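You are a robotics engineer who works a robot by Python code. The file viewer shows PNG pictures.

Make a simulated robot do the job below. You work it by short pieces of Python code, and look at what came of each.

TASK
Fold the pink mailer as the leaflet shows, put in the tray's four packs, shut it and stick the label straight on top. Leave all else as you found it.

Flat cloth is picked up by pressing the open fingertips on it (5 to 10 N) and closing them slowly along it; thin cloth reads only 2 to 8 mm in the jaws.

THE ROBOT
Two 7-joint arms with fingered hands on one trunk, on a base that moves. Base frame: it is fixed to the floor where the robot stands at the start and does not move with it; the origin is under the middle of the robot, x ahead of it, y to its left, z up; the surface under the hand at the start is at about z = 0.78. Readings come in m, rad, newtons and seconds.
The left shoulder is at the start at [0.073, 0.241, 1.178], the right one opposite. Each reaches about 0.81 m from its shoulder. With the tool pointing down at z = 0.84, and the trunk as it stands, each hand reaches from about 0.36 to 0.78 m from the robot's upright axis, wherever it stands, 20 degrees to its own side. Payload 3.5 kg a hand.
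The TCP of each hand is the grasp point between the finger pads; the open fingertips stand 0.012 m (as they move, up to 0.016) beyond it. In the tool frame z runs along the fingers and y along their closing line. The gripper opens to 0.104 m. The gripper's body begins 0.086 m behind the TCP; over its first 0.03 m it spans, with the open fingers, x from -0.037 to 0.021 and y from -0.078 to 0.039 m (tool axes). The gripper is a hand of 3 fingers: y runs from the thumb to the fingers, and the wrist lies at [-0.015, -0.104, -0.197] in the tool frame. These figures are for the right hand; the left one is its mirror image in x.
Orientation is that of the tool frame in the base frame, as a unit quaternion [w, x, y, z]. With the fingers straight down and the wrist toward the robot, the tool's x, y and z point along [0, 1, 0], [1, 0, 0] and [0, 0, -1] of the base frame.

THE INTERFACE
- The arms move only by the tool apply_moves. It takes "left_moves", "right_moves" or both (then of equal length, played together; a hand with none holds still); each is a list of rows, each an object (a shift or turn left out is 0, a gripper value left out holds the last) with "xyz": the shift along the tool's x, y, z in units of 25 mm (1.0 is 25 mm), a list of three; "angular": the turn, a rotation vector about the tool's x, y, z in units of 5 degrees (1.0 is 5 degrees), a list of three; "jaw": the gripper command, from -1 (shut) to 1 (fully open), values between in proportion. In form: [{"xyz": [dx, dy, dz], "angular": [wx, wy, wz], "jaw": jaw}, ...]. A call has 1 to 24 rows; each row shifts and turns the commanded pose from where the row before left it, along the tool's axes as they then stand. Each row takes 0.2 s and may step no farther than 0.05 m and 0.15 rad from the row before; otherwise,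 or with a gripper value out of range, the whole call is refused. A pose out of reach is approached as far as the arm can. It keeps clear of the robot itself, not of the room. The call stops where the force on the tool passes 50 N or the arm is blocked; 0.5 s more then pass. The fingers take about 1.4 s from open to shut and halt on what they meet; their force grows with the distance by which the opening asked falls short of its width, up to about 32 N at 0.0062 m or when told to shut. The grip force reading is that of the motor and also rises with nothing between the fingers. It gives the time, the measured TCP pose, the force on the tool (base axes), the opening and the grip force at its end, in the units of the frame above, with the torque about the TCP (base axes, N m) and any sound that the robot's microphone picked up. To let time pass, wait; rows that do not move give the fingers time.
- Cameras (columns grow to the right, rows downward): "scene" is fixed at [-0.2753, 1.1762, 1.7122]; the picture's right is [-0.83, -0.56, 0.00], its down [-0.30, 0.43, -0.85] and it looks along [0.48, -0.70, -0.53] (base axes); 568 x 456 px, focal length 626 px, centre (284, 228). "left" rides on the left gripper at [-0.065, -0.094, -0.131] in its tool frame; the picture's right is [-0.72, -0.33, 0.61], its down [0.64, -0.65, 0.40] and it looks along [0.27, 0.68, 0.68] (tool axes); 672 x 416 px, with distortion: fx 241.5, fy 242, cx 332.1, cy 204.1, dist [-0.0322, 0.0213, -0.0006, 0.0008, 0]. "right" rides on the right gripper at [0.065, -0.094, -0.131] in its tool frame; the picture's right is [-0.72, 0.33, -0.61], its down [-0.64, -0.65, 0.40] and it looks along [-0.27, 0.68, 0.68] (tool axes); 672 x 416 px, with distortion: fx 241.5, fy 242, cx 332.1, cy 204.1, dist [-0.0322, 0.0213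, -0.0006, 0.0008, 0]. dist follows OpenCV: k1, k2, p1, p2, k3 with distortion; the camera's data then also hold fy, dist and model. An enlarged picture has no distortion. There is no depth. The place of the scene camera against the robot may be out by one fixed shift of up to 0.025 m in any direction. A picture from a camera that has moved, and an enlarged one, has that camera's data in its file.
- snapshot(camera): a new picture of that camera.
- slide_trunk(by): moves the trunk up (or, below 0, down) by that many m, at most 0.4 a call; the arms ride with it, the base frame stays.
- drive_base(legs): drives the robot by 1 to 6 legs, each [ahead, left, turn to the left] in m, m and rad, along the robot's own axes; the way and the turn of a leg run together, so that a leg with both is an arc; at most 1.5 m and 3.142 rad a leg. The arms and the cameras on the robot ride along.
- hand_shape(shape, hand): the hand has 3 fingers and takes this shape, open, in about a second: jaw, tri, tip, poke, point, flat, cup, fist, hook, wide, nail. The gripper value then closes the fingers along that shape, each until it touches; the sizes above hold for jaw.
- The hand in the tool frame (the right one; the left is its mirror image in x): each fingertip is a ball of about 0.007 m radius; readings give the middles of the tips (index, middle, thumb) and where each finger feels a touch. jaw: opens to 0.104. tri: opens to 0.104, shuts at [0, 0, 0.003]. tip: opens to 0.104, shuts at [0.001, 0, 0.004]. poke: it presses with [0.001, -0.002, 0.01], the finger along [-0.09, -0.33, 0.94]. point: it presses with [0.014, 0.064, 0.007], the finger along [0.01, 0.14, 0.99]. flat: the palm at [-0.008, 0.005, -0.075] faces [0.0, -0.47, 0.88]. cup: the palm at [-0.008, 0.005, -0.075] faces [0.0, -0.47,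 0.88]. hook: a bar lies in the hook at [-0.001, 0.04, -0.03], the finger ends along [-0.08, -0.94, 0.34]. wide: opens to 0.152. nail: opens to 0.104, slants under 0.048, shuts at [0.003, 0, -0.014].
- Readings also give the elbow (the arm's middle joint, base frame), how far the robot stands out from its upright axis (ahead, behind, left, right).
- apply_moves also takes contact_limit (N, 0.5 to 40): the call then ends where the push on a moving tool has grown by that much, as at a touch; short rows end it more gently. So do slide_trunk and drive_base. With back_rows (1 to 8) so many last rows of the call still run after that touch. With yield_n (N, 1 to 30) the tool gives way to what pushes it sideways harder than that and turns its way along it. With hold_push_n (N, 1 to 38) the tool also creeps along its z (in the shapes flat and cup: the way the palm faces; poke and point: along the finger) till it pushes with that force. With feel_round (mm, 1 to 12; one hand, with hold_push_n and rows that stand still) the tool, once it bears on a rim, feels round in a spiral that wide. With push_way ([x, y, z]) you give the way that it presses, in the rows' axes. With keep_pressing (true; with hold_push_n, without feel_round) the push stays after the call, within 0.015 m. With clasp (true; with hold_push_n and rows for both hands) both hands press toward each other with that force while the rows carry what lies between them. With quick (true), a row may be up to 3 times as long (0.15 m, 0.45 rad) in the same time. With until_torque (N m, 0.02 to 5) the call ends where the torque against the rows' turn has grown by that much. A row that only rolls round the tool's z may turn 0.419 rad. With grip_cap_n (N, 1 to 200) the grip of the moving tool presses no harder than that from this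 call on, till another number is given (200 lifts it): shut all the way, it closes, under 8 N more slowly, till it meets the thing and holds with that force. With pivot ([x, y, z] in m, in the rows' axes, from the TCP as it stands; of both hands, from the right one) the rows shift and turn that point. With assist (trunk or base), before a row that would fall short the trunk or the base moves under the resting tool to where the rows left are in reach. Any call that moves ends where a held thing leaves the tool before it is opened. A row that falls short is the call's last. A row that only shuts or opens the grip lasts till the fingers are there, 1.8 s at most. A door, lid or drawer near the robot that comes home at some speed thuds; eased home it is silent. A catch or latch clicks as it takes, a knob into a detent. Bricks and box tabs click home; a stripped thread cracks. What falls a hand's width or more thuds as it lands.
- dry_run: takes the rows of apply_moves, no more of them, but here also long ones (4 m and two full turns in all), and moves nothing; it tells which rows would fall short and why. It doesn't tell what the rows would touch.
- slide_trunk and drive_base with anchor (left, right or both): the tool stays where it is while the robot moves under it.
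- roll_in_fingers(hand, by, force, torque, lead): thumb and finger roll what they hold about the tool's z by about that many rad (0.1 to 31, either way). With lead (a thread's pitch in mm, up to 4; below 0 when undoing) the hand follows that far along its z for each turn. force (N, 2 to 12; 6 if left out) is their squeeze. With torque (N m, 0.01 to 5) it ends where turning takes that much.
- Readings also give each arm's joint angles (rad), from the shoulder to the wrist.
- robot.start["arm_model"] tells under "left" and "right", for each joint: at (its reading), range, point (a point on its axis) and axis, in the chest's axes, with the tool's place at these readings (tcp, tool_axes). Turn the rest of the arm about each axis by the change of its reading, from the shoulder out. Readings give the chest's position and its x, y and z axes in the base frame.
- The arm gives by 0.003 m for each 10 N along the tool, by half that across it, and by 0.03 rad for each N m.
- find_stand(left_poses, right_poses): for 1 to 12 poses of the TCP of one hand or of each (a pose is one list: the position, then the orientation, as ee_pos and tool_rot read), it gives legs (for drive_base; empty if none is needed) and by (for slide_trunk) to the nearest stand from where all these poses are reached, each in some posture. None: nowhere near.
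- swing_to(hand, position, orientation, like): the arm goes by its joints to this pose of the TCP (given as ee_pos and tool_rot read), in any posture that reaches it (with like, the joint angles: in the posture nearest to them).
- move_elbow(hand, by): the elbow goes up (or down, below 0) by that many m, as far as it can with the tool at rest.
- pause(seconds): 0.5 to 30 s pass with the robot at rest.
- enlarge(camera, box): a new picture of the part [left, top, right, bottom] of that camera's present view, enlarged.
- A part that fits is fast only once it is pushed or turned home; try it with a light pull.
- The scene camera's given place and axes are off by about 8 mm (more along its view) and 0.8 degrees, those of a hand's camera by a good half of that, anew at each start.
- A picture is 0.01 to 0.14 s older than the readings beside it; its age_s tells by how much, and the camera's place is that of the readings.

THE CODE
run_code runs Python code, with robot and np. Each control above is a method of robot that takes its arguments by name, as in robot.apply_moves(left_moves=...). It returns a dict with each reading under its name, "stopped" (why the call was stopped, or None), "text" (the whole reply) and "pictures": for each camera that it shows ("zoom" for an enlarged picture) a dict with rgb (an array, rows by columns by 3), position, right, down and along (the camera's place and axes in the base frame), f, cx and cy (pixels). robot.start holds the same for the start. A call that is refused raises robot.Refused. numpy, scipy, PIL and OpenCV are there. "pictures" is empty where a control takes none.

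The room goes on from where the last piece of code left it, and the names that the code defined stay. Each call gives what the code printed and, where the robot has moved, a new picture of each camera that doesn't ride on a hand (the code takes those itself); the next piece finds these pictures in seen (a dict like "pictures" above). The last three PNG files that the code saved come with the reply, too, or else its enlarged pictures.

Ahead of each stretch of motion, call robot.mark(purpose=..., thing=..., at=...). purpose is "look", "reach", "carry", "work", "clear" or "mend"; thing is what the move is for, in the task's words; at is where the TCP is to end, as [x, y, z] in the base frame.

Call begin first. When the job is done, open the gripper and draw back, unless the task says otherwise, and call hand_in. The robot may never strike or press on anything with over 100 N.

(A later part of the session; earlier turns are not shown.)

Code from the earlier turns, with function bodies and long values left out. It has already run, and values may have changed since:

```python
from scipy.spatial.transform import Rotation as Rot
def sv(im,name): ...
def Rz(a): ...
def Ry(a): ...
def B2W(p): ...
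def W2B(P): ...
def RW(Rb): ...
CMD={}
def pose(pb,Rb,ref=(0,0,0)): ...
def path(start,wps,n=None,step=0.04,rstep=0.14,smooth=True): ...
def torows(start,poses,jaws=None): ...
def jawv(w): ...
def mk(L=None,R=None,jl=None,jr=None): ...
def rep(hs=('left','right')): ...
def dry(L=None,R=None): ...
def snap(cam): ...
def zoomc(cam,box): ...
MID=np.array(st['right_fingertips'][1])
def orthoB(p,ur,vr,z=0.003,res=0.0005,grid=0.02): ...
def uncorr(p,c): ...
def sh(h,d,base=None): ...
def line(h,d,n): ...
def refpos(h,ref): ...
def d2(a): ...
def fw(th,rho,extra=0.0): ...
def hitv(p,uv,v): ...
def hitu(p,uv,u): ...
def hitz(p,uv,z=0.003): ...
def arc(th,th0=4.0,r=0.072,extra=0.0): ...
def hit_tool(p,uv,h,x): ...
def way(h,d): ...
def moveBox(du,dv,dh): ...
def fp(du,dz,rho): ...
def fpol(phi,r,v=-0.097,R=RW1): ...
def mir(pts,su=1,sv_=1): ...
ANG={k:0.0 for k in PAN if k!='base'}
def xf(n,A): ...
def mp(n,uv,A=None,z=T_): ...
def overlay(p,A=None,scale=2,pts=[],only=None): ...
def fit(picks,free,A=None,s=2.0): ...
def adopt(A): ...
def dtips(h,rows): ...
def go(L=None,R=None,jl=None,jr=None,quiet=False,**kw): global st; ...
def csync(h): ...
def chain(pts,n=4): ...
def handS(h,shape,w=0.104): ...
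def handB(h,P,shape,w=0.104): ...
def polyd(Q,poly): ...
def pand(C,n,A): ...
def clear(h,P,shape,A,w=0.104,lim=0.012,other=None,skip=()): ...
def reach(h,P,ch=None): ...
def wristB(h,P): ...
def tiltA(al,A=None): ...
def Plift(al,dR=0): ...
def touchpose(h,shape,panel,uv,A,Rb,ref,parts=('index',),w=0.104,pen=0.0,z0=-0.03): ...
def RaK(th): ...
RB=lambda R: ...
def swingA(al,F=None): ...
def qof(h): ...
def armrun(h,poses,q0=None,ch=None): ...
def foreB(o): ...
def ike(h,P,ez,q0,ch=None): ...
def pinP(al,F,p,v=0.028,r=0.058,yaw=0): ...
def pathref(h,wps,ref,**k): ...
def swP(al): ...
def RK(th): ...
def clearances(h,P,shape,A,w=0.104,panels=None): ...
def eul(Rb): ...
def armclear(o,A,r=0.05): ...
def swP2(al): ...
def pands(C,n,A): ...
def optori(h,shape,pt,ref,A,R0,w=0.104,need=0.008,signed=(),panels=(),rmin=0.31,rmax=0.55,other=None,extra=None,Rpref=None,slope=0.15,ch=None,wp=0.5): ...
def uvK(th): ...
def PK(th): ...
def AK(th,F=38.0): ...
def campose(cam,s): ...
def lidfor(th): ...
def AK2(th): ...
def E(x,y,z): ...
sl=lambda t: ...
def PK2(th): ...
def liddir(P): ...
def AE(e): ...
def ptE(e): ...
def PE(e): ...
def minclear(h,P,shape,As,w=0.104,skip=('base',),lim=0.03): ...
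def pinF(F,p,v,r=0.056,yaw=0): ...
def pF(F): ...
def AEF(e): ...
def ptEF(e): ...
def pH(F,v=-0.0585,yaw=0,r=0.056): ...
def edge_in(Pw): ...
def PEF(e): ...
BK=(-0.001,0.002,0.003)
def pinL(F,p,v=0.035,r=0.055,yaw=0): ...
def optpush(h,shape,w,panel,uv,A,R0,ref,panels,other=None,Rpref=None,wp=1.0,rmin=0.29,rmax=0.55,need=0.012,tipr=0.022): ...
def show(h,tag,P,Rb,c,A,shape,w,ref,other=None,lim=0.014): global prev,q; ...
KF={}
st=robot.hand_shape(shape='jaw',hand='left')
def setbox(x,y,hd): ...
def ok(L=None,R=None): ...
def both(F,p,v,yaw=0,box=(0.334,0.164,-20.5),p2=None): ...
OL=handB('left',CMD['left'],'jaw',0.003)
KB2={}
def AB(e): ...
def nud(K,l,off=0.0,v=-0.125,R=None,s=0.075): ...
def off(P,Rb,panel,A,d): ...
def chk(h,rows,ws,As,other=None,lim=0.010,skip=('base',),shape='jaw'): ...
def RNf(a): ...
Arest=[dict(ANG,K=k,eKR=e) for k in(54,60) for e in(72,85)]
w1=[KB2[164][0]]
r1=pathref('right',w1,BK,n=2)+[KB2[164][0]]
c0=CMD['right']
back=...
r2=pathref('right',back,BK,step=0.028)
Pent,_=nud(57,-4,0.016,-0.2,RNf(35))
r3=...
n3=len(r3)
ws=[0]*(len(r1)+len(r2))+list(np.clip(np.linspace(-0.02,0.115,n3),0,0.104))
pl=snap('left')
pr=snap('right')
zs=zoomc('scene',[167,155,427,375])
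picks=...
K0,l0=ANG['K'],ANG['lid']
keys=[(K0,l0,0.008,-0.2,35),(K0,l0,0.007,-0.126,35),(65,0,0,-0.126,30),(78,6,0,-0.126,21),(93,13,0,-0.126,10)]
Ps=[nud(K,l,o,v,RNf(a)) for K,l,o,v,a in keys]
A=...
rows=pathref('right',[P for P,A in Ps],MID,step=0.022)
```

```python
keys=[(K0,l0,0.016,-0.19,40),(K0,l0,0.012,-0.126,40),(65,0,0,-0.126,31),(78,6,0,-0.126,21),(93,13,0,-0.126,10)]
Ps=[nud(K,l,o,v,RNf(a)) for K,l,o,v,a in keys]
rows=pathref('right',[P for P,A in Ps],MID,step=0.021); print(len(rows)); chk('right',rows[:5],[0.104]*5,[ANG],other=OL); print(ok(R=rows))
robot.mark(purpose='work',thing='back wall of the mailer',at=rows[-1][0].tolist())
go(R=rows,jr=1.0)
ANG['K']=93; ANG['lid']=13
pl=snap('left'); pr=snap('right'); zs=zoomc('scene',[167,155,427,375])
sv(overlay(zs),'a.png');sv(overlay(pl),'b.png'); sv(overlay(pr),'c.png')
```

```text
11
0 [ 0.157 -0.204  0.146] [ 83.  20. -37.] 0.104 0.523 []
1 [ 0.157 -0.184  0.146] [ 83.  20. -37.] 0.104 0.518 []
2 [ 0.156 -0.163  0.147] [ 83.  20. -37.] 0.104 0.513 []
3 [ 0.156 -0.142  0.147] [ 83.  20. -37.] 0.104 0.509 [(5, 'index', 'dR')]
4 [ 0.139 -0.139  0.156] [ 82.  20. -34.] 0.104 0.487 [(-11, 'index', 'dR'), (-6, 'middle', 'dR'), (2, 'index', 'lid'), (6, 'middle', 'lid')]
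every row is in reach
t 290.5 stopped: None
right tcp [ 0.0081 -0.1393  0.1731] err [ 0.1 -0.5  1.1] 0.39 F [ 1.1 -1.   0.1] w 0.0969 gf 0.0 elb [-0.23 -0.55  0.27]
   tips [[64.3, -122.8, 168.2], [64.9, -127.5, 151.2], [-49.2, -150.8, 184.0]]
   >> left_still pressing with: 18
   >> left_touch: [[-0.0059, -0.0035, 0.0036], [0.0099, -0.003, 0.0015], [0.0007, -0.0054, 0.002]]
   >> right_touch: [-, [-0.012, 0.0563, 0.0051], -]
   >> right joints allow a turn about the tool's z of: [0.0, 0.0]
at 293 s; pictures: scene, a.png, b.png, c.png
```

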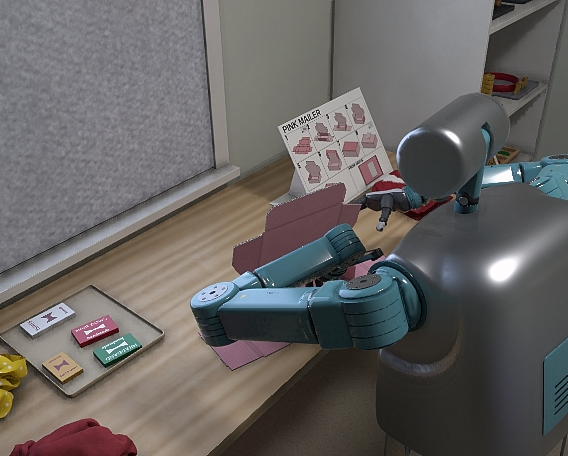

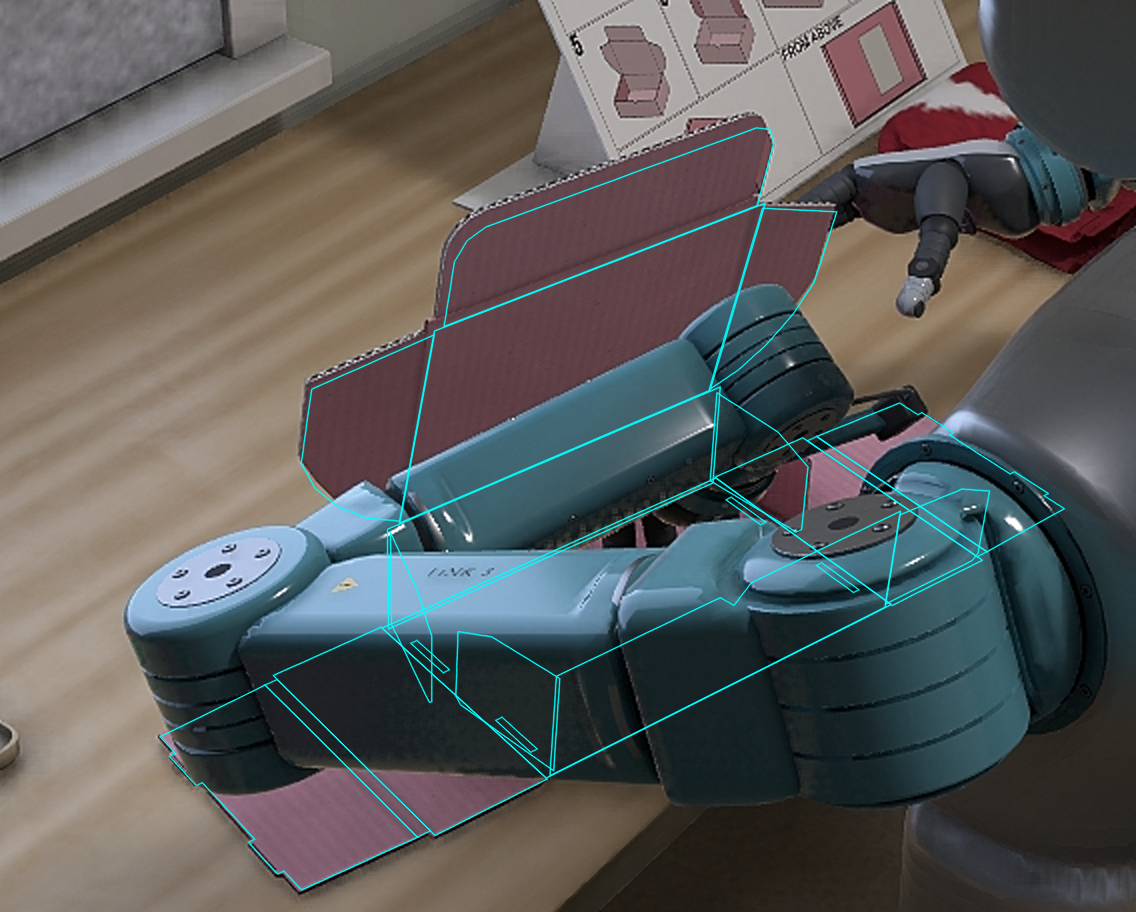

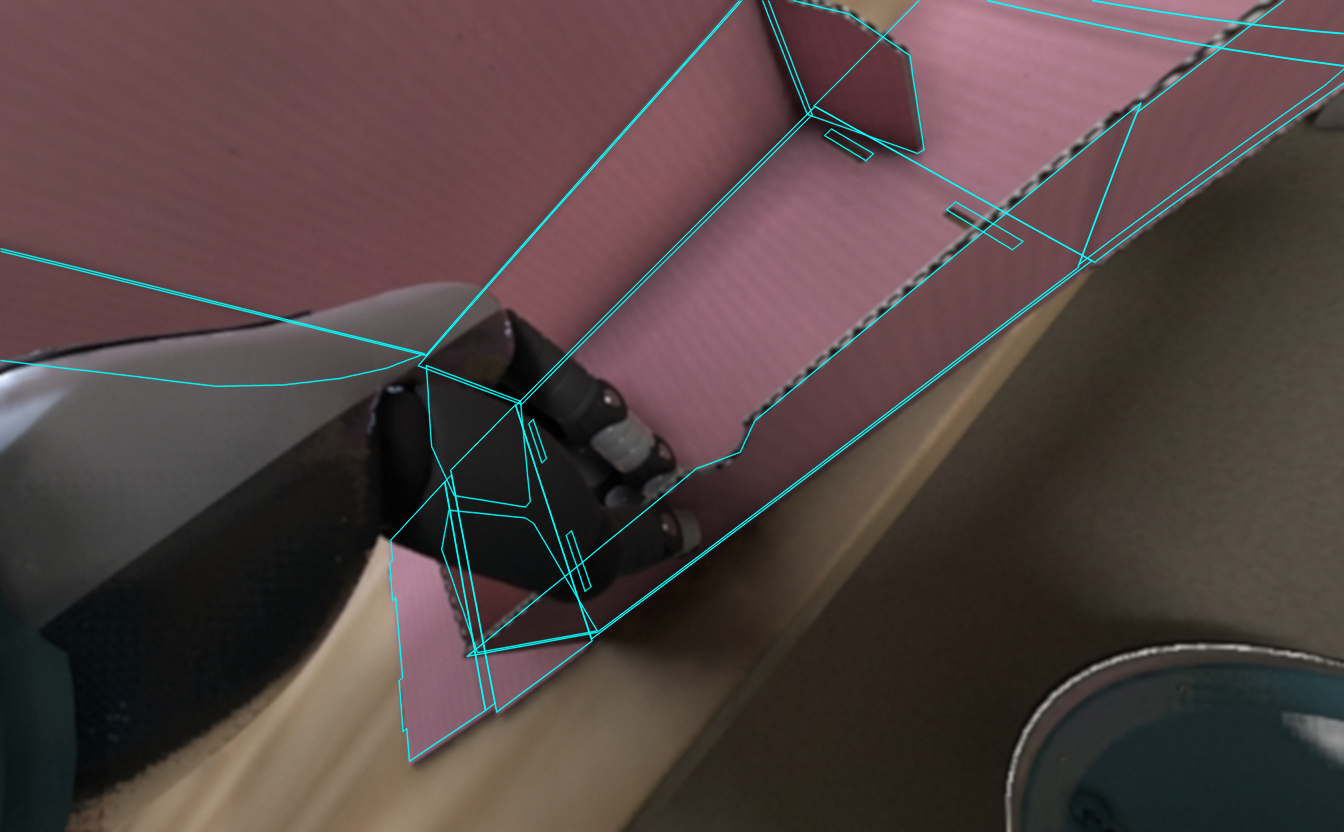

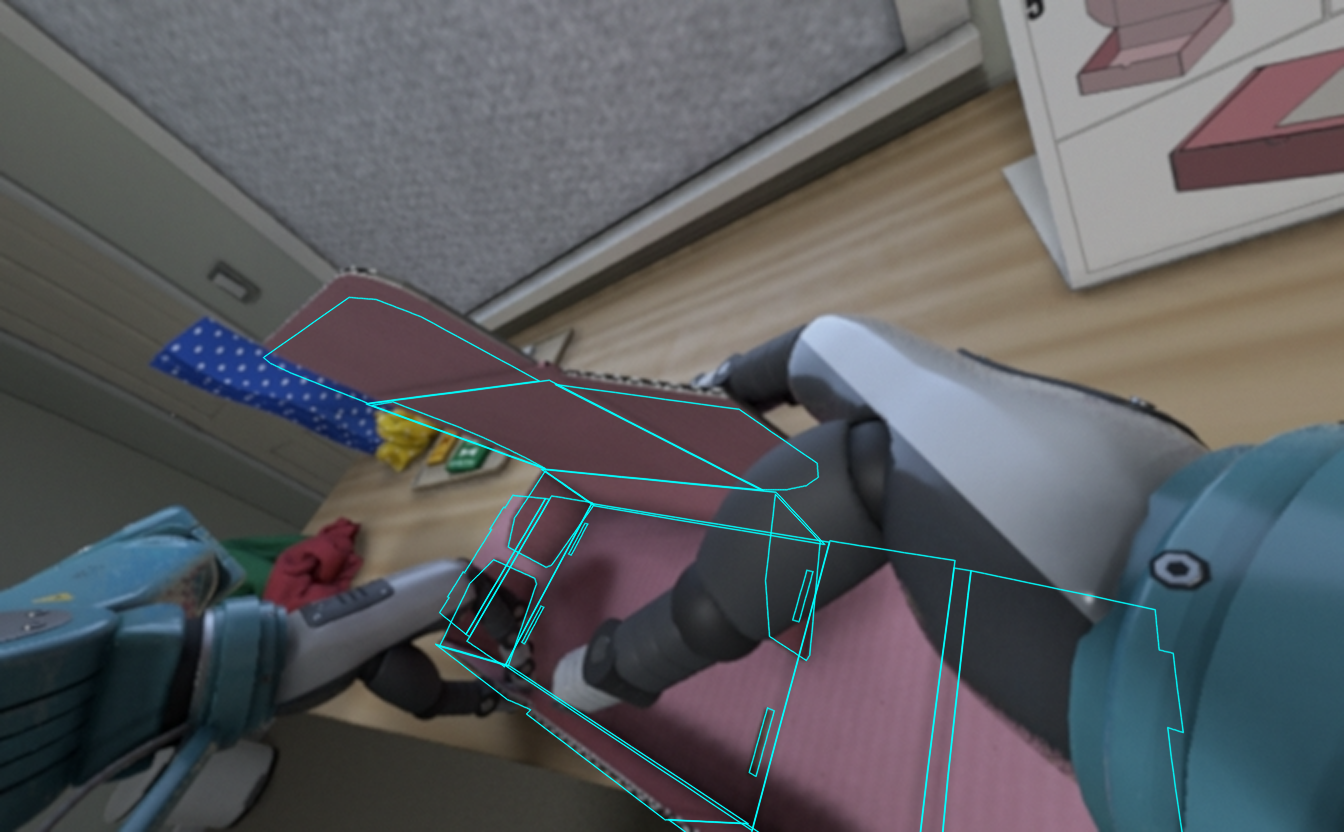

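```python
ANG['K']=93.5; ANG['lid']=10; ANG['eKR']=82
def AF(e): return dict(ANG,K=79,lid=8,eFR=e,F=85)
KF2={}; Rp=KF[0][1]; q=qof('right'); prev=None
for e,e0 in[(0,0),(30,30),(60,60),(90,90),(120,120),(145,150),(164,150)]:
    A=AF(e)
    P,Rb,c=optpush('right','jaw',0.0,'eFR',(-0.118,-0.176),A,KF[e0][1],BK,['K','lid','dR','F','eKR','oR','iR','base'],other=OL,Rpref=Rp,wp=0.7)
    KF2[e]=(P,Rb); Rp=Rb; show('right',e,P,Rb,c,A,'jaw',0.0,BK,other=OL)
```

```text
0 [ 37. -25.  85.] 0.0 [-0.101 -0.176  0.038] [-0.183 -0.371  0.119] 0.29 m 0.21 j3 [(0, 'middle', 'eFR'), (12, 'thumb', 'eFR')] (0.138, 'iR')
30 [ 41. -26.  86.] 0.01 [-0.07  -0.177  0.041] [-0.151 -0.378  0.107] 0.32 m 0.33 j3 [(0, 'middle', 'eFR'), (11, 'index', 'eFR'), (14, 'thumb', 'eFR')] (0.118, 'iR')
60 [ 46. -21.  84.] 0.02 [-0.042 -0.161  0.043] [-0.11  -0.37   0.099] 0.351 m 0.46 j3 [(0, 'middle', 'eFR'), (3, 'index', 'eFR'), (12, 'thumb', 'eFR')] (0.087, 'table')
90 [ 46. -13.  81.] 0.02 [-0.027 -0.134  0.045] [-0.076 -0.348  0.102] 0.367 m 0.54 j3 [(0, 'index', 'eFR'), (4, 'middle', 'eFR'), (11, 'thumb', 'eFR')] (0.067, 'table')
120 [43. -5. 79.] 0.03 [-0.027 -0.106  0.045] [-0.052 -0.32   0.116] 0.373 m 0.56 j3 [(0, 'index', 'eFR'), (11, 'middle', 'eFR'), (11, 'thumb', 'eFR')] (0.069, 'table')
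145 [38.  2. 78.] 0.03 [-0.038 -0.083  0.044] [-0.038 -0.291  0.135] 0.371 m 0.55 j3 [(0, 'index', 'eFR'), (8, 'thumb', 'eFR')] (0.083, 'iR')
164 [36.  5. 78.] 0.01 [-0.053 -0.07   0.042] [-0.042 -0.274  0.142] 0.364 m 0.52 j3 [(0, 'index', 'eFR'), (5, 'thumb', 'eFR')] (0.089, 'iR')
at 293 s; pictures: none, as the robot has not moved
```

```python
def slerpR(a,b,t): return Rot.from_rotvec(t*Rot.from_matrix(b@a.T).as_rotvec()).as_matrix()@a
c0=CMD['right']
ra=pathref('right',[nud(85,8,0,-0.126,RNf(14))[0],nud(77,5,0.004,-0.128,RNf(15))[0]],MID,n=4)
CMD['right']=ra[-1]; Ra=RB(ra[-1][1]); Rf=KF2[0][1]
Pout=pose(refpos('right',MID)+np.array([0.004,-0.072,0]),slerpR(Ra,Rf,0.10),MID)
rb=pathref('right',[Pout],MID,n=3); CMD['right']=rb[-1]
Pst=off(*KF2[0],'eFR',AF(0),0.009)
rc=path(CMD['right'],[pose((-0.035,-0.225,0.125),slerpR(Ra,Rf,0.5)),pose((-0.105,-0.205,0.088),slerpR(Ra,Rf,0.83)),Pst],rstep=0.145)
CMD['right']=c0
rows=ra+rb+rc; n=len(rc)
ws=[0.104]*(len(ra)+len(rb))+list(np.clip(np.linspace(0.098,-0.04,n),0,0.104))
As=[dict(ANG,K=k,lid=l,F=85) for k,l in[(77,6),(83,10)]]
print(len(rows)); wl=[0.104]*2+ws[:-2]; chk('right',rows,wl,As,other=OL,lim=0.016); print(ok(R=rows))
```

```text
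19
0 [ 0.023 -0.139  0.174] [74. 15. -8.] 0.104 0.347 [(-9, 'index', 'dR'), (-8, 'middle', 'dR'), (3, 'index', 'lid'), (8, 'middle', 'lid')]
1 [ 0.038 -0.139  0.176] [ 75.  15. -10.] 0.104 0.362 [(-10, 'middle', 'dR'), (-7, 'index', 'dR'), (5, 'index', 'lid'), (7, 'middle', 'lid')]
2 [ 0.052 -0.14   0.175] [ 75.  16. -11.] 0.104 0.377 [(-7, 'index', 'dR'), (-7, 'middle', 'dR'), (3, 'index', 'lid'), (7, 'middle', 'lid')]
3 [ 0.066 -0.141  0.173] [ 75.  16. -11.] 0.104 0.391 [(5, 'index', 'dR'), (5, 'middle', 'dR'), (10, 'index', 'lid'), (12, 'middle', 'lid')]
4 [ 0.066 -0.165  0.17 ] [73. 16. -7.] 0.104 0.397 [(6, 'index', 'dR'), (7, 'middle', 'dR')]
5 [ 0.066 -0.19   0.167] [71. 16. -4.] 0.104 0.404 [(7, 'index', 'dR'), (9, 'middle', 'dR')]
6 [ 0.067 -0.214  0.164] [69. 15. -0.] 0.104 0.413 []
7 [ 0.048 -0.216  0.157] [64. 14.  8.] 0.104 0.396 [(12, 'index', 'dR')]
8 [ 0.029 -0.218  0.15 ] [59. 13. 16.] 0.104 0.38 [(12, 'index', 'dR')]
9 [ 0.01  -0.22   0.142] [55. 11. 23.] 0.098 0.364 []
10 [-0.01  -0.222  0.135] [51.  8. 31.] 0.085 0.348 []
11 [-0.029 -0.224  0.127] [48.  5. 38.] 0.073 0.332 []
12 [-0.046 -0.222  0.119] [45.  1. 45.] 0.06 0.317 []
13 [-0.062 -0.217  0.111] [42. -3. 51.] 0.048 0.303 []
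14 [-0.077 -0.213  0.103] [40. -7. 58.] 0.035 0.29 []
15 [-0.093 -0.208  0.094] [ 39. -11.  65.] 0.023 0.278 []
16 [-0.106 -0.202  0.082] [ 38. -16.  71.] 0.01 0.272 []
17 [-0.109 -0.19   0.06 ] [ 37. -20.  78.] 0.0 0.277 [(4, 'middle', 'eFR')]
18 [-0.113 -0.179  0.038] [ 37. -25.  85.] 0.0 0.285 [(9, 'middle', 'eFR')]
every row is in reach
at 295 s; pictures: scene
```

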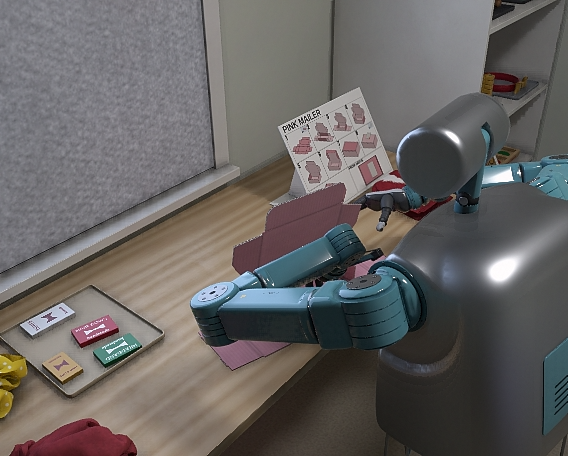

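```python
c0=CMD['right']
ra=pathref('right',[nud(85,8,0,-0.126,RNf(14))[0],nud(76,4,0.005,-0.128,RNf(15))[0]],MID,n=4)
CMD['right']=ra[-1]; Ra=RB(ra[-1][1]); Rf=KF2[0][1]
Pout=pose(refpos('right',MID)+np.array([0.002,-0.078,0]),slerpR(Ra,Rf,0.10),MID)
rb=pathref('right',[Pout],MID,n=3); CMD['right']=rb[-1]
Pst=off(*KF2[0],'eFR',AF(0),0.011)
rc=path(CMD['right'],[pose((-0.035,-0.23,0.125),slerpR(Ra,Rf,0.5)),pose((-0.114,-0.206,0.088),slerpR(Ra,Rf,0.83)),Pst],rstep=0.145)
CMD['right']=c0
rows=ra+rb+rc; n=len(rc)
ws=[0.104]*(len(ra)+len(rb))+list(np.clip(np.linspace(0.095,-0.045,n),0,0.104))
t=ok(R=rows); print(t); assert 'every' in t
robot.mark(purpose='reach',thing='front-right ear of the mailer',at=rows[-1][0].tolist())
go(R=rows,jr=[jawv(w) for w in ws],grip_cap_n=10)
ANG['K']=79; ANG['lid']=8
pl=snap('left'); pr=snap('right'); zs=zoomc('scene',[167,155,427,375])
sv(overlay(zs),'a.png');sv(overlay(pl),'b.png'); sv(overlay(pr),'c.png'); print(st['left_finger_force'])
```

```text
every row is in reach
t 302.3 stopped: None
right tcp [-0.1145 -0.1793  0.0359] err [ 0.3 -0.4 -1.9] 0.3 F [-0.5  0.3  0.3] w 0.0 gf 9.2 elb [-0.43 -0.51  0.17]
   tips [[-117.5, -172.0, 34.0], [-102.8, -178.0, 38.0], [-113.1, -182.5, 29.8]]
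   >> left_still pressing with: 18
   >> left_touch: [[-0.0052, -0.0026, 0.0032], [0.01, -0.003, 0.0022], [0.0005, -0.0052, 0.0016]]
   >> right joints allow a turn about the tool's z of: [1.047, -2.269]
26.0
at 302 s; pictures: scene, a.png, b.png, c.png
```

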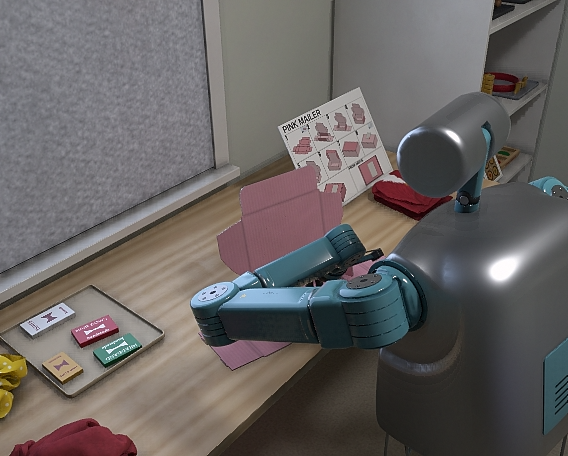

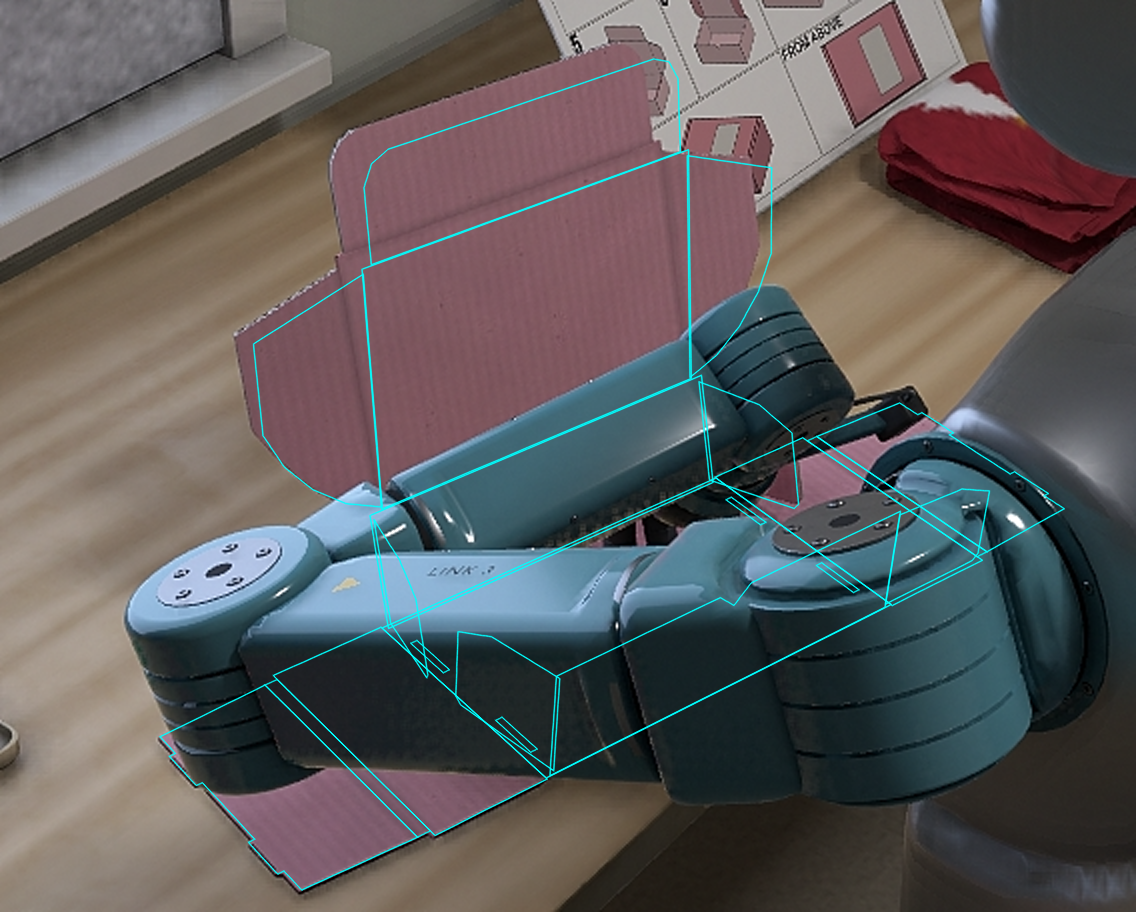

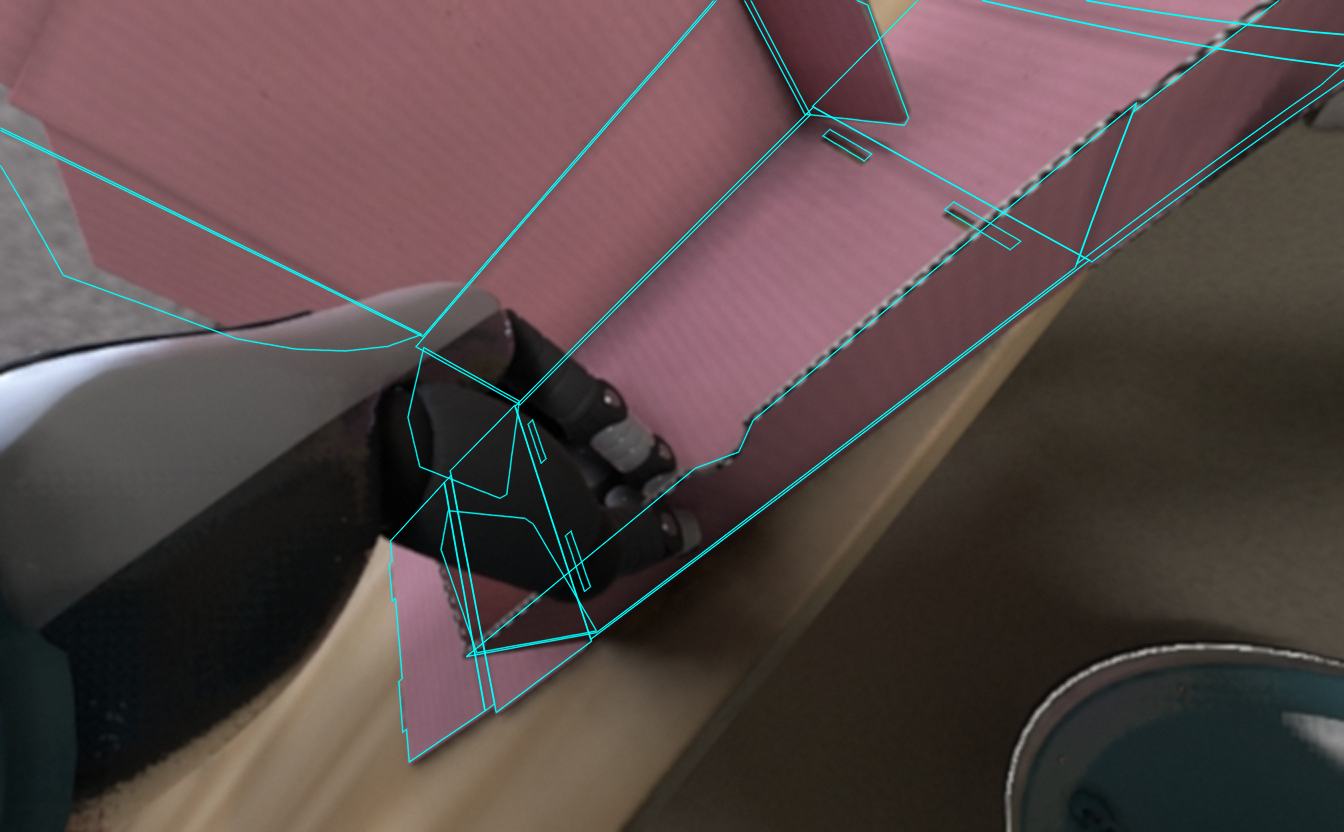

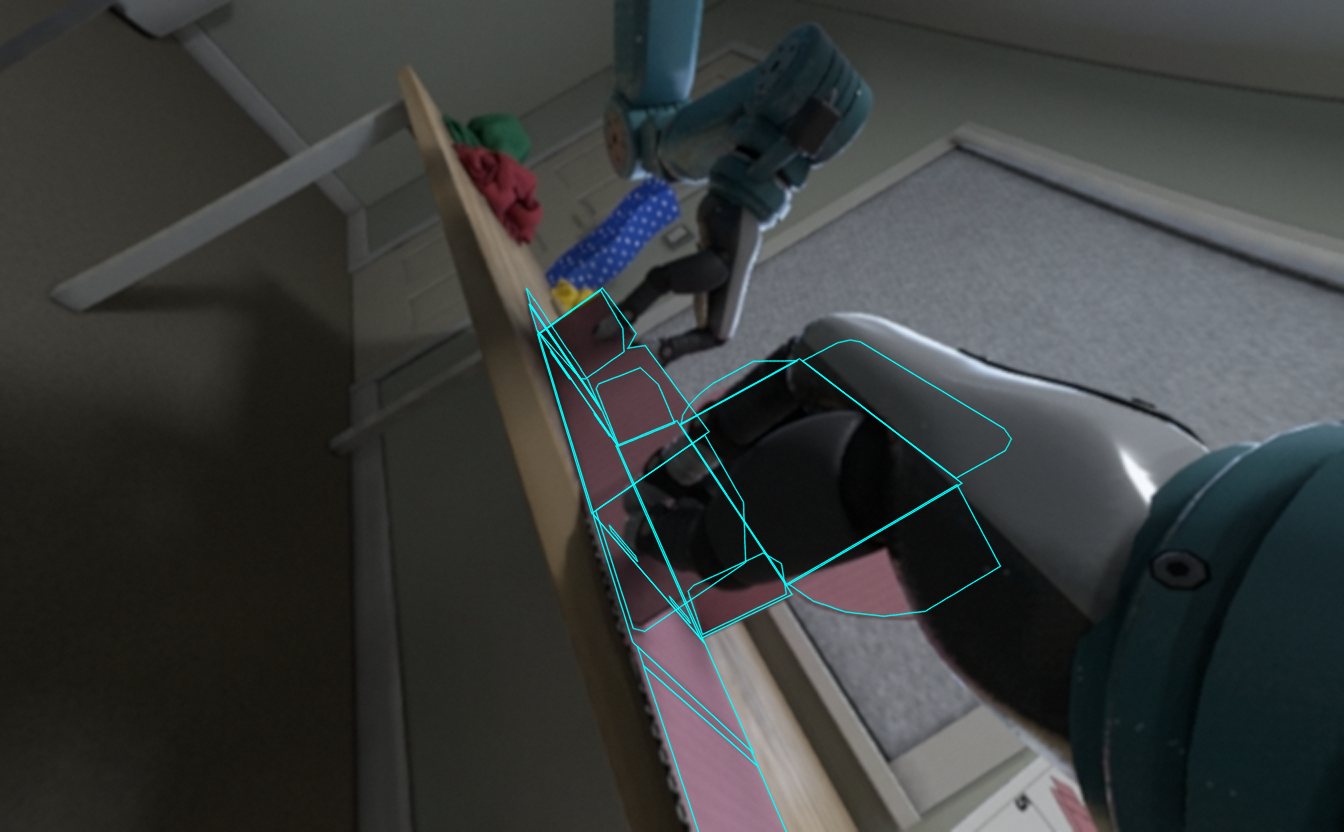

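```python
picks=[(zs,'dL',(0.277,0.176),(234,335)),(zs,'lid',(0.3085,-0.113),(661,143)),(pl,'eKR',(0.082,-0.1925),(905,121)),(pl,'dL',(0.277,0.176),(93,266)),(pl,'lid',(0.3085,0.113),(11,104))]
A=fit(picks,['K','lid','eKR']); adopt(A)
rows=pathref('right',[KF2[e][0] for e in[0,30,60,90,120,145,164]],BK,step=0.018); rows+=[rows[-1]]
t=ok(R=rows); print(len(rows),t); assert 'every' in t
robot.mark(purpose='work',thing='front-right ear of the mailer',at=rows[-1][0].tolist())
go(R=rows)
ANG['eFR']=164
pl=snap('left'); pr=snap('right'); zs=zoomc('scene',[167,155,427,375])
sv(overlay(zs),'a.png');sv(overlay(pl),'b.png'); sv(overlay(pr),'c.png'); print(st['left_ft_force'])
```

```text
{'K': np.float64(76.8), 'lid': np.float64(1.9), 'eKR': np.float64(82.3)} res mm [ 0.4  0.6  0.2 -2.6 -0.1 -0.1  2.7 -5.6 -8.1 -9.4]
11 every row is in reach
t 304.9 stopped: None
right tcp [-0.0542 -0.074   0.0422] err [-0.3 -0.4 -1.7] 0.37 F [ 1.  -0.8 -0.6] w 0.0 gf 9.7 elb [-0.24 -0.47  0.14]
   tips [[-60.2, -72.1, 41.2], [-43.3, -72.8, 38.4], [-53.2, -77.4, 36.2]]
   >> left_still pressing with: 18
   >> left_touch: [[-0.006, -0.0024, 0.0027], [0.0097, -0.0032, 0.0022], [0.0006, -0.0061, 0.0018]]
   >> right joints allow a turn about the tool's z of: [0.349, -2.967]
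[-0.9, 3.2, 18.6]
at 307 s; pictures: scene, a.png, b.png, c.png
```

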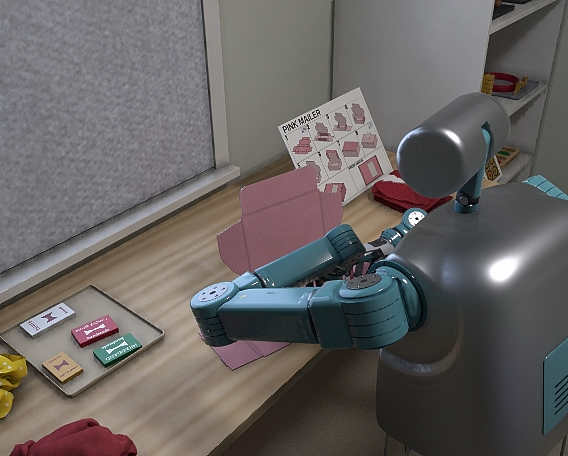

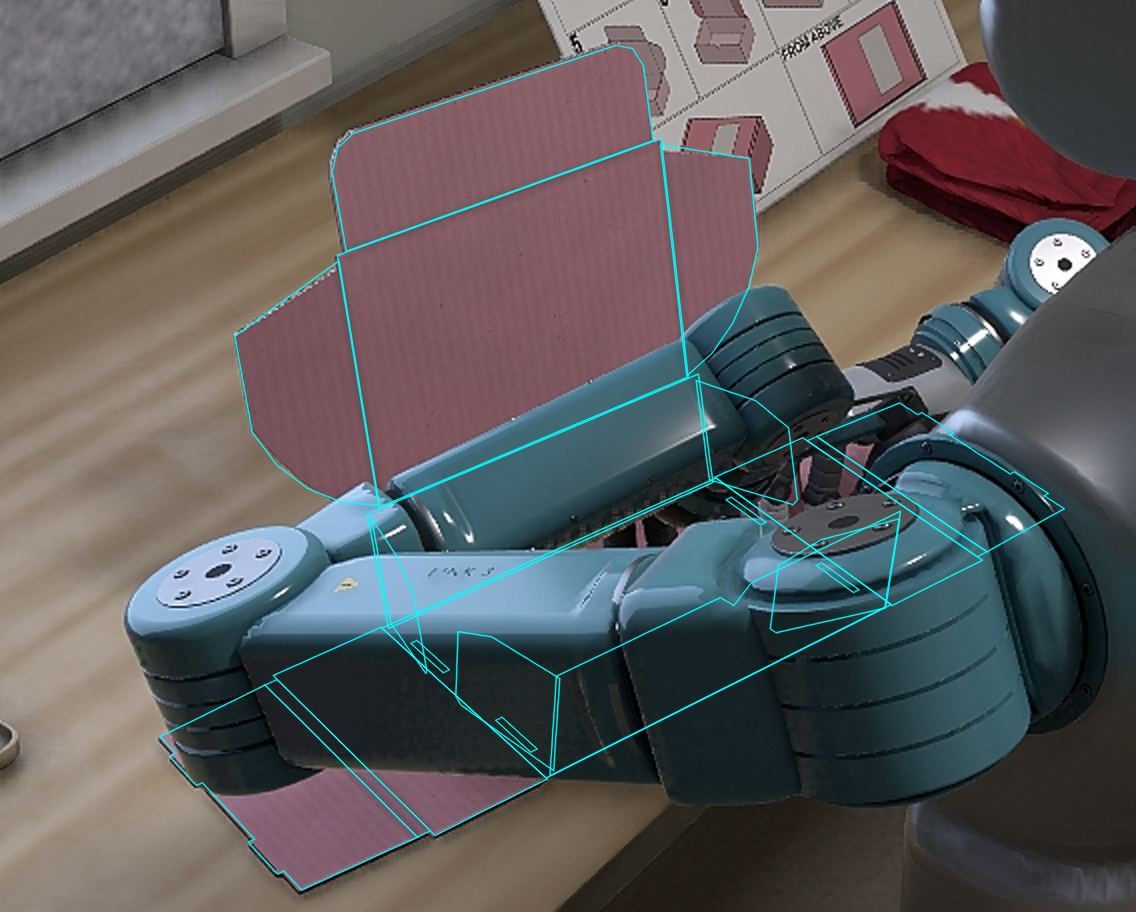

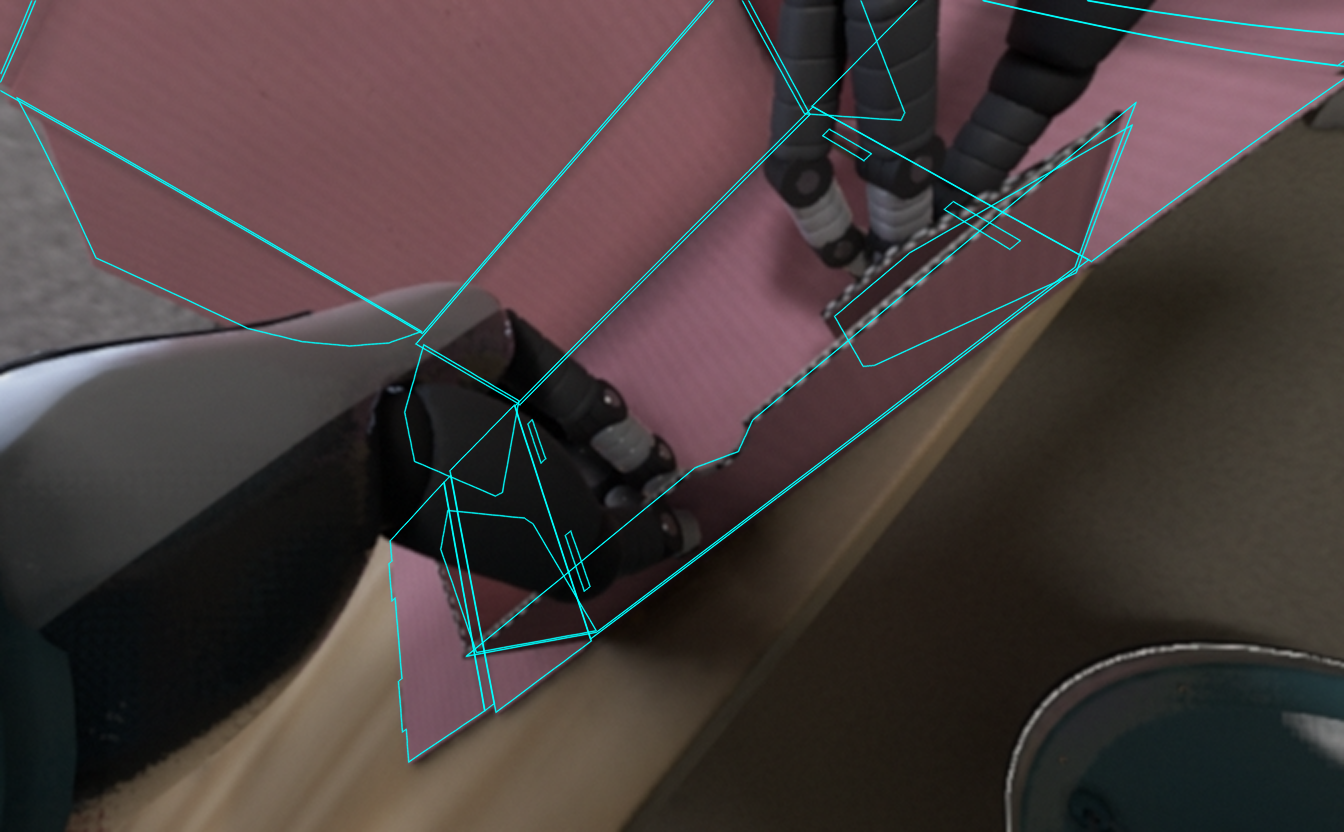

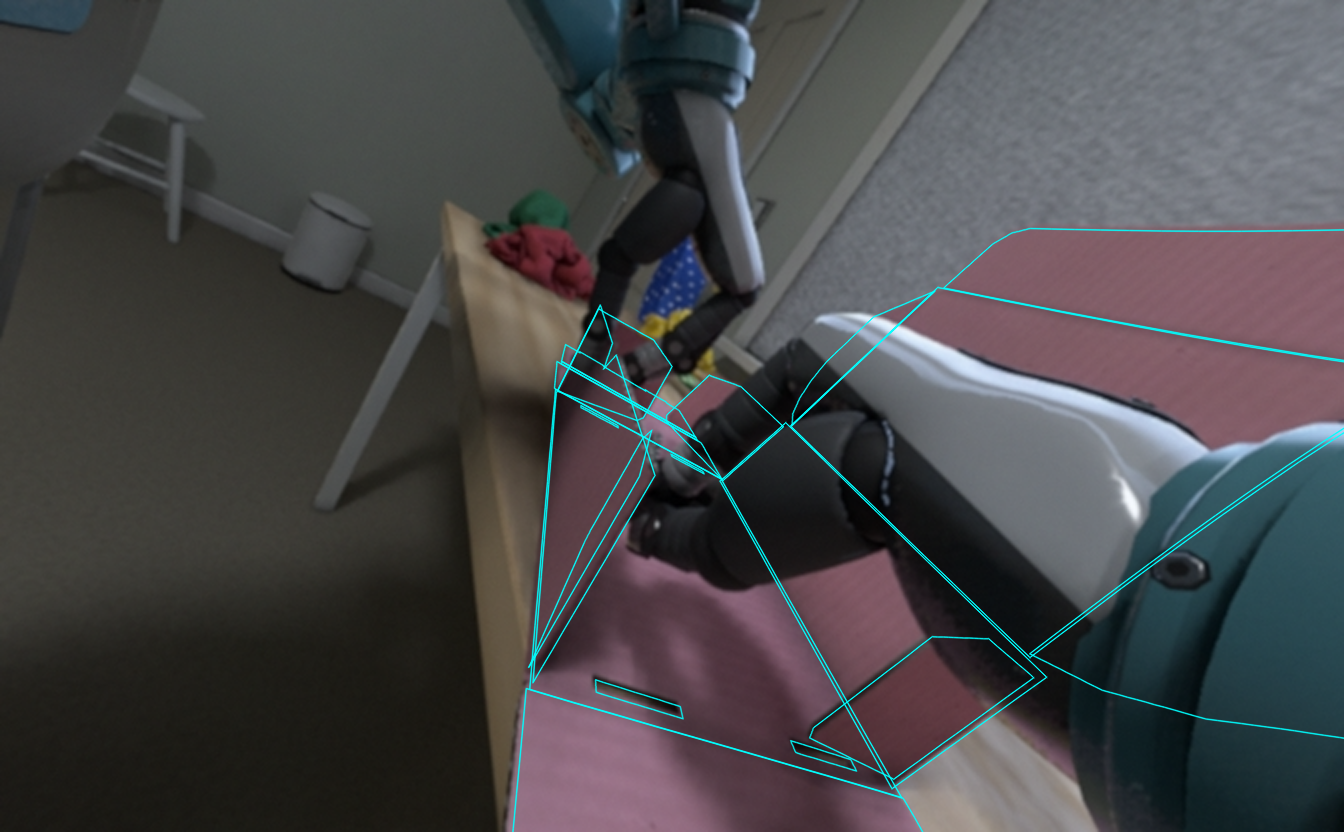

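```python
FT=np.array([-0.003,0.0585,0.0035])  # between the two open fingertips
AS=dict(ANG,eFR=84)
for v in(-0.235,-0.255,-0.275,-0.3,-0.4):
    us=np.linspace(-0.1,0.1,2001); e=edge_in(B2W(np.c_[us,np.full_like(us,v),us*0])); print(v,'edge u',round(us[np.argmin(abs(e))],4))
def tabclear(h,P,w,shape='jaw'):
    C,r,N=handB(h,P,shape,w); e=np.minimum(edge_in(B2W(C)),0); dz=np.maximum(np.maximum(C[:,2],-0.04-C[:,2]),0)
    d=np.hypot(e,dz)-r; i=d.argmin(); return round(d[i]*1000),str(N[i])
for Rb in[E(70,0,0),E(65,0,20),E(60,0,40),E(55,0,60),E(70,0,40),E(80,0,20),Rz(-15)@E(70,0,30),Rz(-25)@E(70,0,50),Rz(-25)@E(65,0,70),Rz(-40)@E(65,0,70)]:
    P=pose((-0.060,-0.258,-0.020),Rb,FT)
    o=armrun('right',path(CMD['right'],[P],n=6))[-1]
    print(eul(Rb),wristB('right',P),reach('right',P),'m %.2f j%d ep %.3f'%(o['m'],o['j'],o['ep']),tabclear('right',P,0.104),[x for x in clear('right',P,'jaw',AS,lim=0.01) if x[2]!='table'][:2],armclear(o,AS),ok(R=[P])[:90])
```

```text
-0.235 edge u -0.0483
-0.255 edge u -0.0429
-0.275 edge u -0.0374
-0.3 edge u -0.0307
-0.4 edge u -0.0035
[70.  0.  0.] [-0.222 -0.451  0.037] 0.371 m 0.22 j4 ep 0.000 (8, 'middle') [(-6, 'index', 'iR')] (0.178, 'table') every row is in reach
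[65.  0. 20.] [-0.209 -0.468  0.004] 0.411 m 0.24 j4 ep 0.000 (5, 'middle') [(-7, 'index', 'iR'), (7, 'middle', 'iR')] (0.166, 'table') every row is in reach
[60.  0. 40.] [-0.177 -0.488 -0.018] 0.45 m 0.26 j4 ep 0.000 (3, 'middle') [(-8, 'index', 'iR'), (2, 'middle', 'iR')] (0.141, 'table') every row is in reach
[55.  0. 60.] [-0.131 -0.506 -0.025] 0.484 m 0.31 j4 ep 0.000 (2, 'middle') [(-7, 'index', 'iR'), (-4, 'middle', 'iR')] (0.101, 'table') every row is in reach
[70. -0. 40.] [-0.177 -0.485 -0.058] 0.481 m 0.18 j4 ep 0.000 (3, 'middle') [(-5, 'index', 'iR'), (6, 'middle', 'iR')] (0.14, 'table') every row is in reach
[80.  0. 20.] [-0.209 -0.467 -0.051] 0.456 m 0.10 j4 ep 0.000 (5, 'middle') [(-2, 'index', 'iR')] (0.166, 'table') every row is in reach
[ 69. -14.  25.] [-0.247 -0.435 -0.038] 0.421 m 0.23 j4 ep 0.000 (7, 'middle') [(-6, 'index', 'iR'), (9, 'middle', 'iR')] (0.191, 'iR') every row is in reach
[ 68. -23.  41.] [-0.245 -0.429 -0.076] 0.453 m 0.23 j4 ep 0.000 (6, 'middle') [(-5, 'index', 'iR'), (5, 'middle', 'iR')] (0.191, 'table') every row is in reach
[ 63. -23.  59.] [-0.205 -0.464 -0.077] 0.479 m 0.27 j4 ep 0.000 (5, 'middle') [(-4, 'index', 'iR'), (0, 'middle', 'iR')] (0.161, 'table') every row is in reach
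[ 59. -36.  50.] [-0.253 -0.419 -0.077] 0.449 m 0.31 j4 ep 0.000 (6, 'middle') [(-3, 'index', 'iR'), (1, 'middle', 'iR')] (0.195, 'iR') every row is in reach
at 318 s; pictures: scene
```

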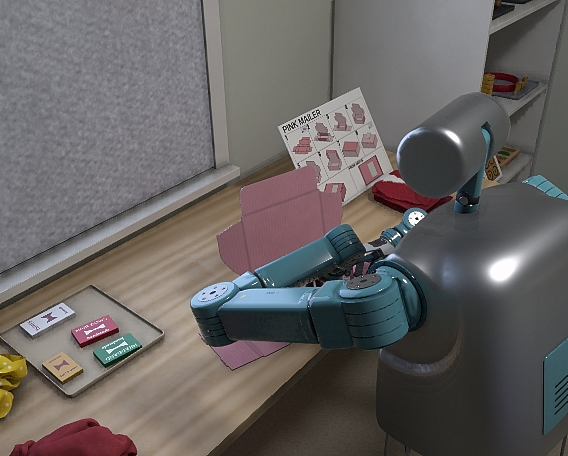

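```python
c0=CMD['right']
back=[off(*KF2[145],'eFR',AF(145),0.003),off(*KF2[120],'eFR',AF(120),0.005),off(*KF2[90],'eFR',AF(90),0.006),pose((-0.033,-0.175,0.055),E(50,-14,75),BK)]
r1=pathref('right',back,BK,step=0.026); CMD['right']=r1[-1]
Rs=E(62,-15,55)
Pa=pose((-0.064,-0.305,0.03),E(61,-15,57),FT); Pb=pose((-0.061,-0.300,-0.019),Rs,FT)
r2=path(CMD['right'],[pose((-0.052,-0.26,0.05),E(55,-15,66)),pose((-0.075,-0.315,0.03),E(58,-15,61)),Pb],step=0.03); CMD['right']=c0
rows=r1+r2
ws=[0]*len(r1)+list(np.clip(np.linspace(-0.03,0.15,len(r2)),0,0.104))
Aa=[dict(ANG,eFR=e) for e in(78,88)]
for i,(P,w) in enumerate(zip(rows,ws)):
    print(i,np.round(W2B(P[0]),3),eul(RB(P[1])),round(w,3),reach('right',P),tabclear('right',P,w),sorted([x for A in Aa for x in clear('right',P,'jaw',A,w=w,lim=0.016,other=OL) if x[2]!='table'])[:3])
```

```text
0 [-0.036 -0.089  0.045] [38.  2. 78.] 0 0.375 (30, 'thumb') [(-12, 'thumb', 'eFR'), (-10, 'thumb', 'eFR')]
1 [-0.027 -0.11   0.046] [43. -4. 78.] 0 0.377 (30, 'thumb') [(-10, 'thumb', 'eFR'), (-7, 'thumb', 'eFR'), (8, 'index', 'eFR')]
2 [-0.028 -0.133  0.045] [ 45. -11.  80.] 0 0.372 (30, 'thumb') [(-7, 'index', 'eFR'), (-6, 'index', 'eFR'), (-5, 'thumb', 'eFR')]
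3 [-0.031 -0.156  0.049] [ 47. -14.  79.] 0 0.37 (33, 'thumb') [(7, 'index', 'eFR'), (9, 'middle', 'eFR')]
4 [-0.035 -0.178  0.055] [ 50. -14.  75.] 0 0.371 (39, 'thumb') []
5 [-0.041 -0.204  0.054] [ 52. -14.  72.] 0.0 0.377 (38, 'thumb') []
6 [-0.046 -0.231  0.052] [ 53. -15.  69.] 0.0 0.385 (36, 'thumb') []
7 [-0.051 -0.257  0.05 ] [ 55. -15.  66.] 0.015 0.395 (31, 'thumb') []
8 [-0.061 -0.281  0.042] [ 56. -15.  64.] 0.038 0.408 (33, 'thumb') [(15, 'thumb', 'iR'), (15, 'thumb', 'iR')]
9 [-0.07  -0.304  0.034] [ 57. -15.  62.] 0.06 0.422 (51, 'thumb') []
10 [-0.078 -0.315  0.016] [ 59. -15.  60.] 0.082 0.438 (44, 'middle') []
11 [-0.084 -0.316 -0.01 ] [ 60. -15.  58.] 0.104 0.455 (27, 'middle') []
12 [-0.091 -0.316 -0.036] [ 61. -15.  57.] 0.104 0.474 (12, 'middle') [(13, 'index', 'iR'), (13, 'index', 'iR')]
13 [-0.097 -0.316 -0.063] [ 62. -15.  55.] 0.104 0.493 (17, 'middle') []
at 318 s; pictures: none, as the robot has not moved
```

```python
robot.mark(purpose='reach',thing='right side wall of the mailer',at=rows[-1][0].tolist())
go(R=rows,jr=[jawv(w) for w in ws])
ANG['eFR']=84
pl=snap('left'); pr=snap('right'); zs=zoomc('scene',[167,155,427,375])
sv(overlay(zs),'a.png');sv(overlay(pl),'b.png'); sv(overlay(pr),'c.png')
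```

```text
t 322.3 stopped: None
right tcp [-0.0975 -0.318  -0.0625] err [-0.8 -1.6  0.1] 0.25 F [ 1.1 -1.   0. ] w 0.0952 gf 0.1 elb [-0.42 -0.43  0.09]
   tips [[-70.3, -298.4, -17.9], [-55.9, -306.6, -24.3], [-128.1, -330.7, -107.7]]
   >> left_still pressing with: 18
   >> left_touch: [[-0.0057, -0.0026, 0.0026], [0.0104, -0.0026, 0.0019], [-0.0006, -0.006, 0.0024]]
   >> right joints allow a turn about the tool's z of: [3.665, -1.745]
at 325 s; pictures: scene, a.png, b.png, c.png
```

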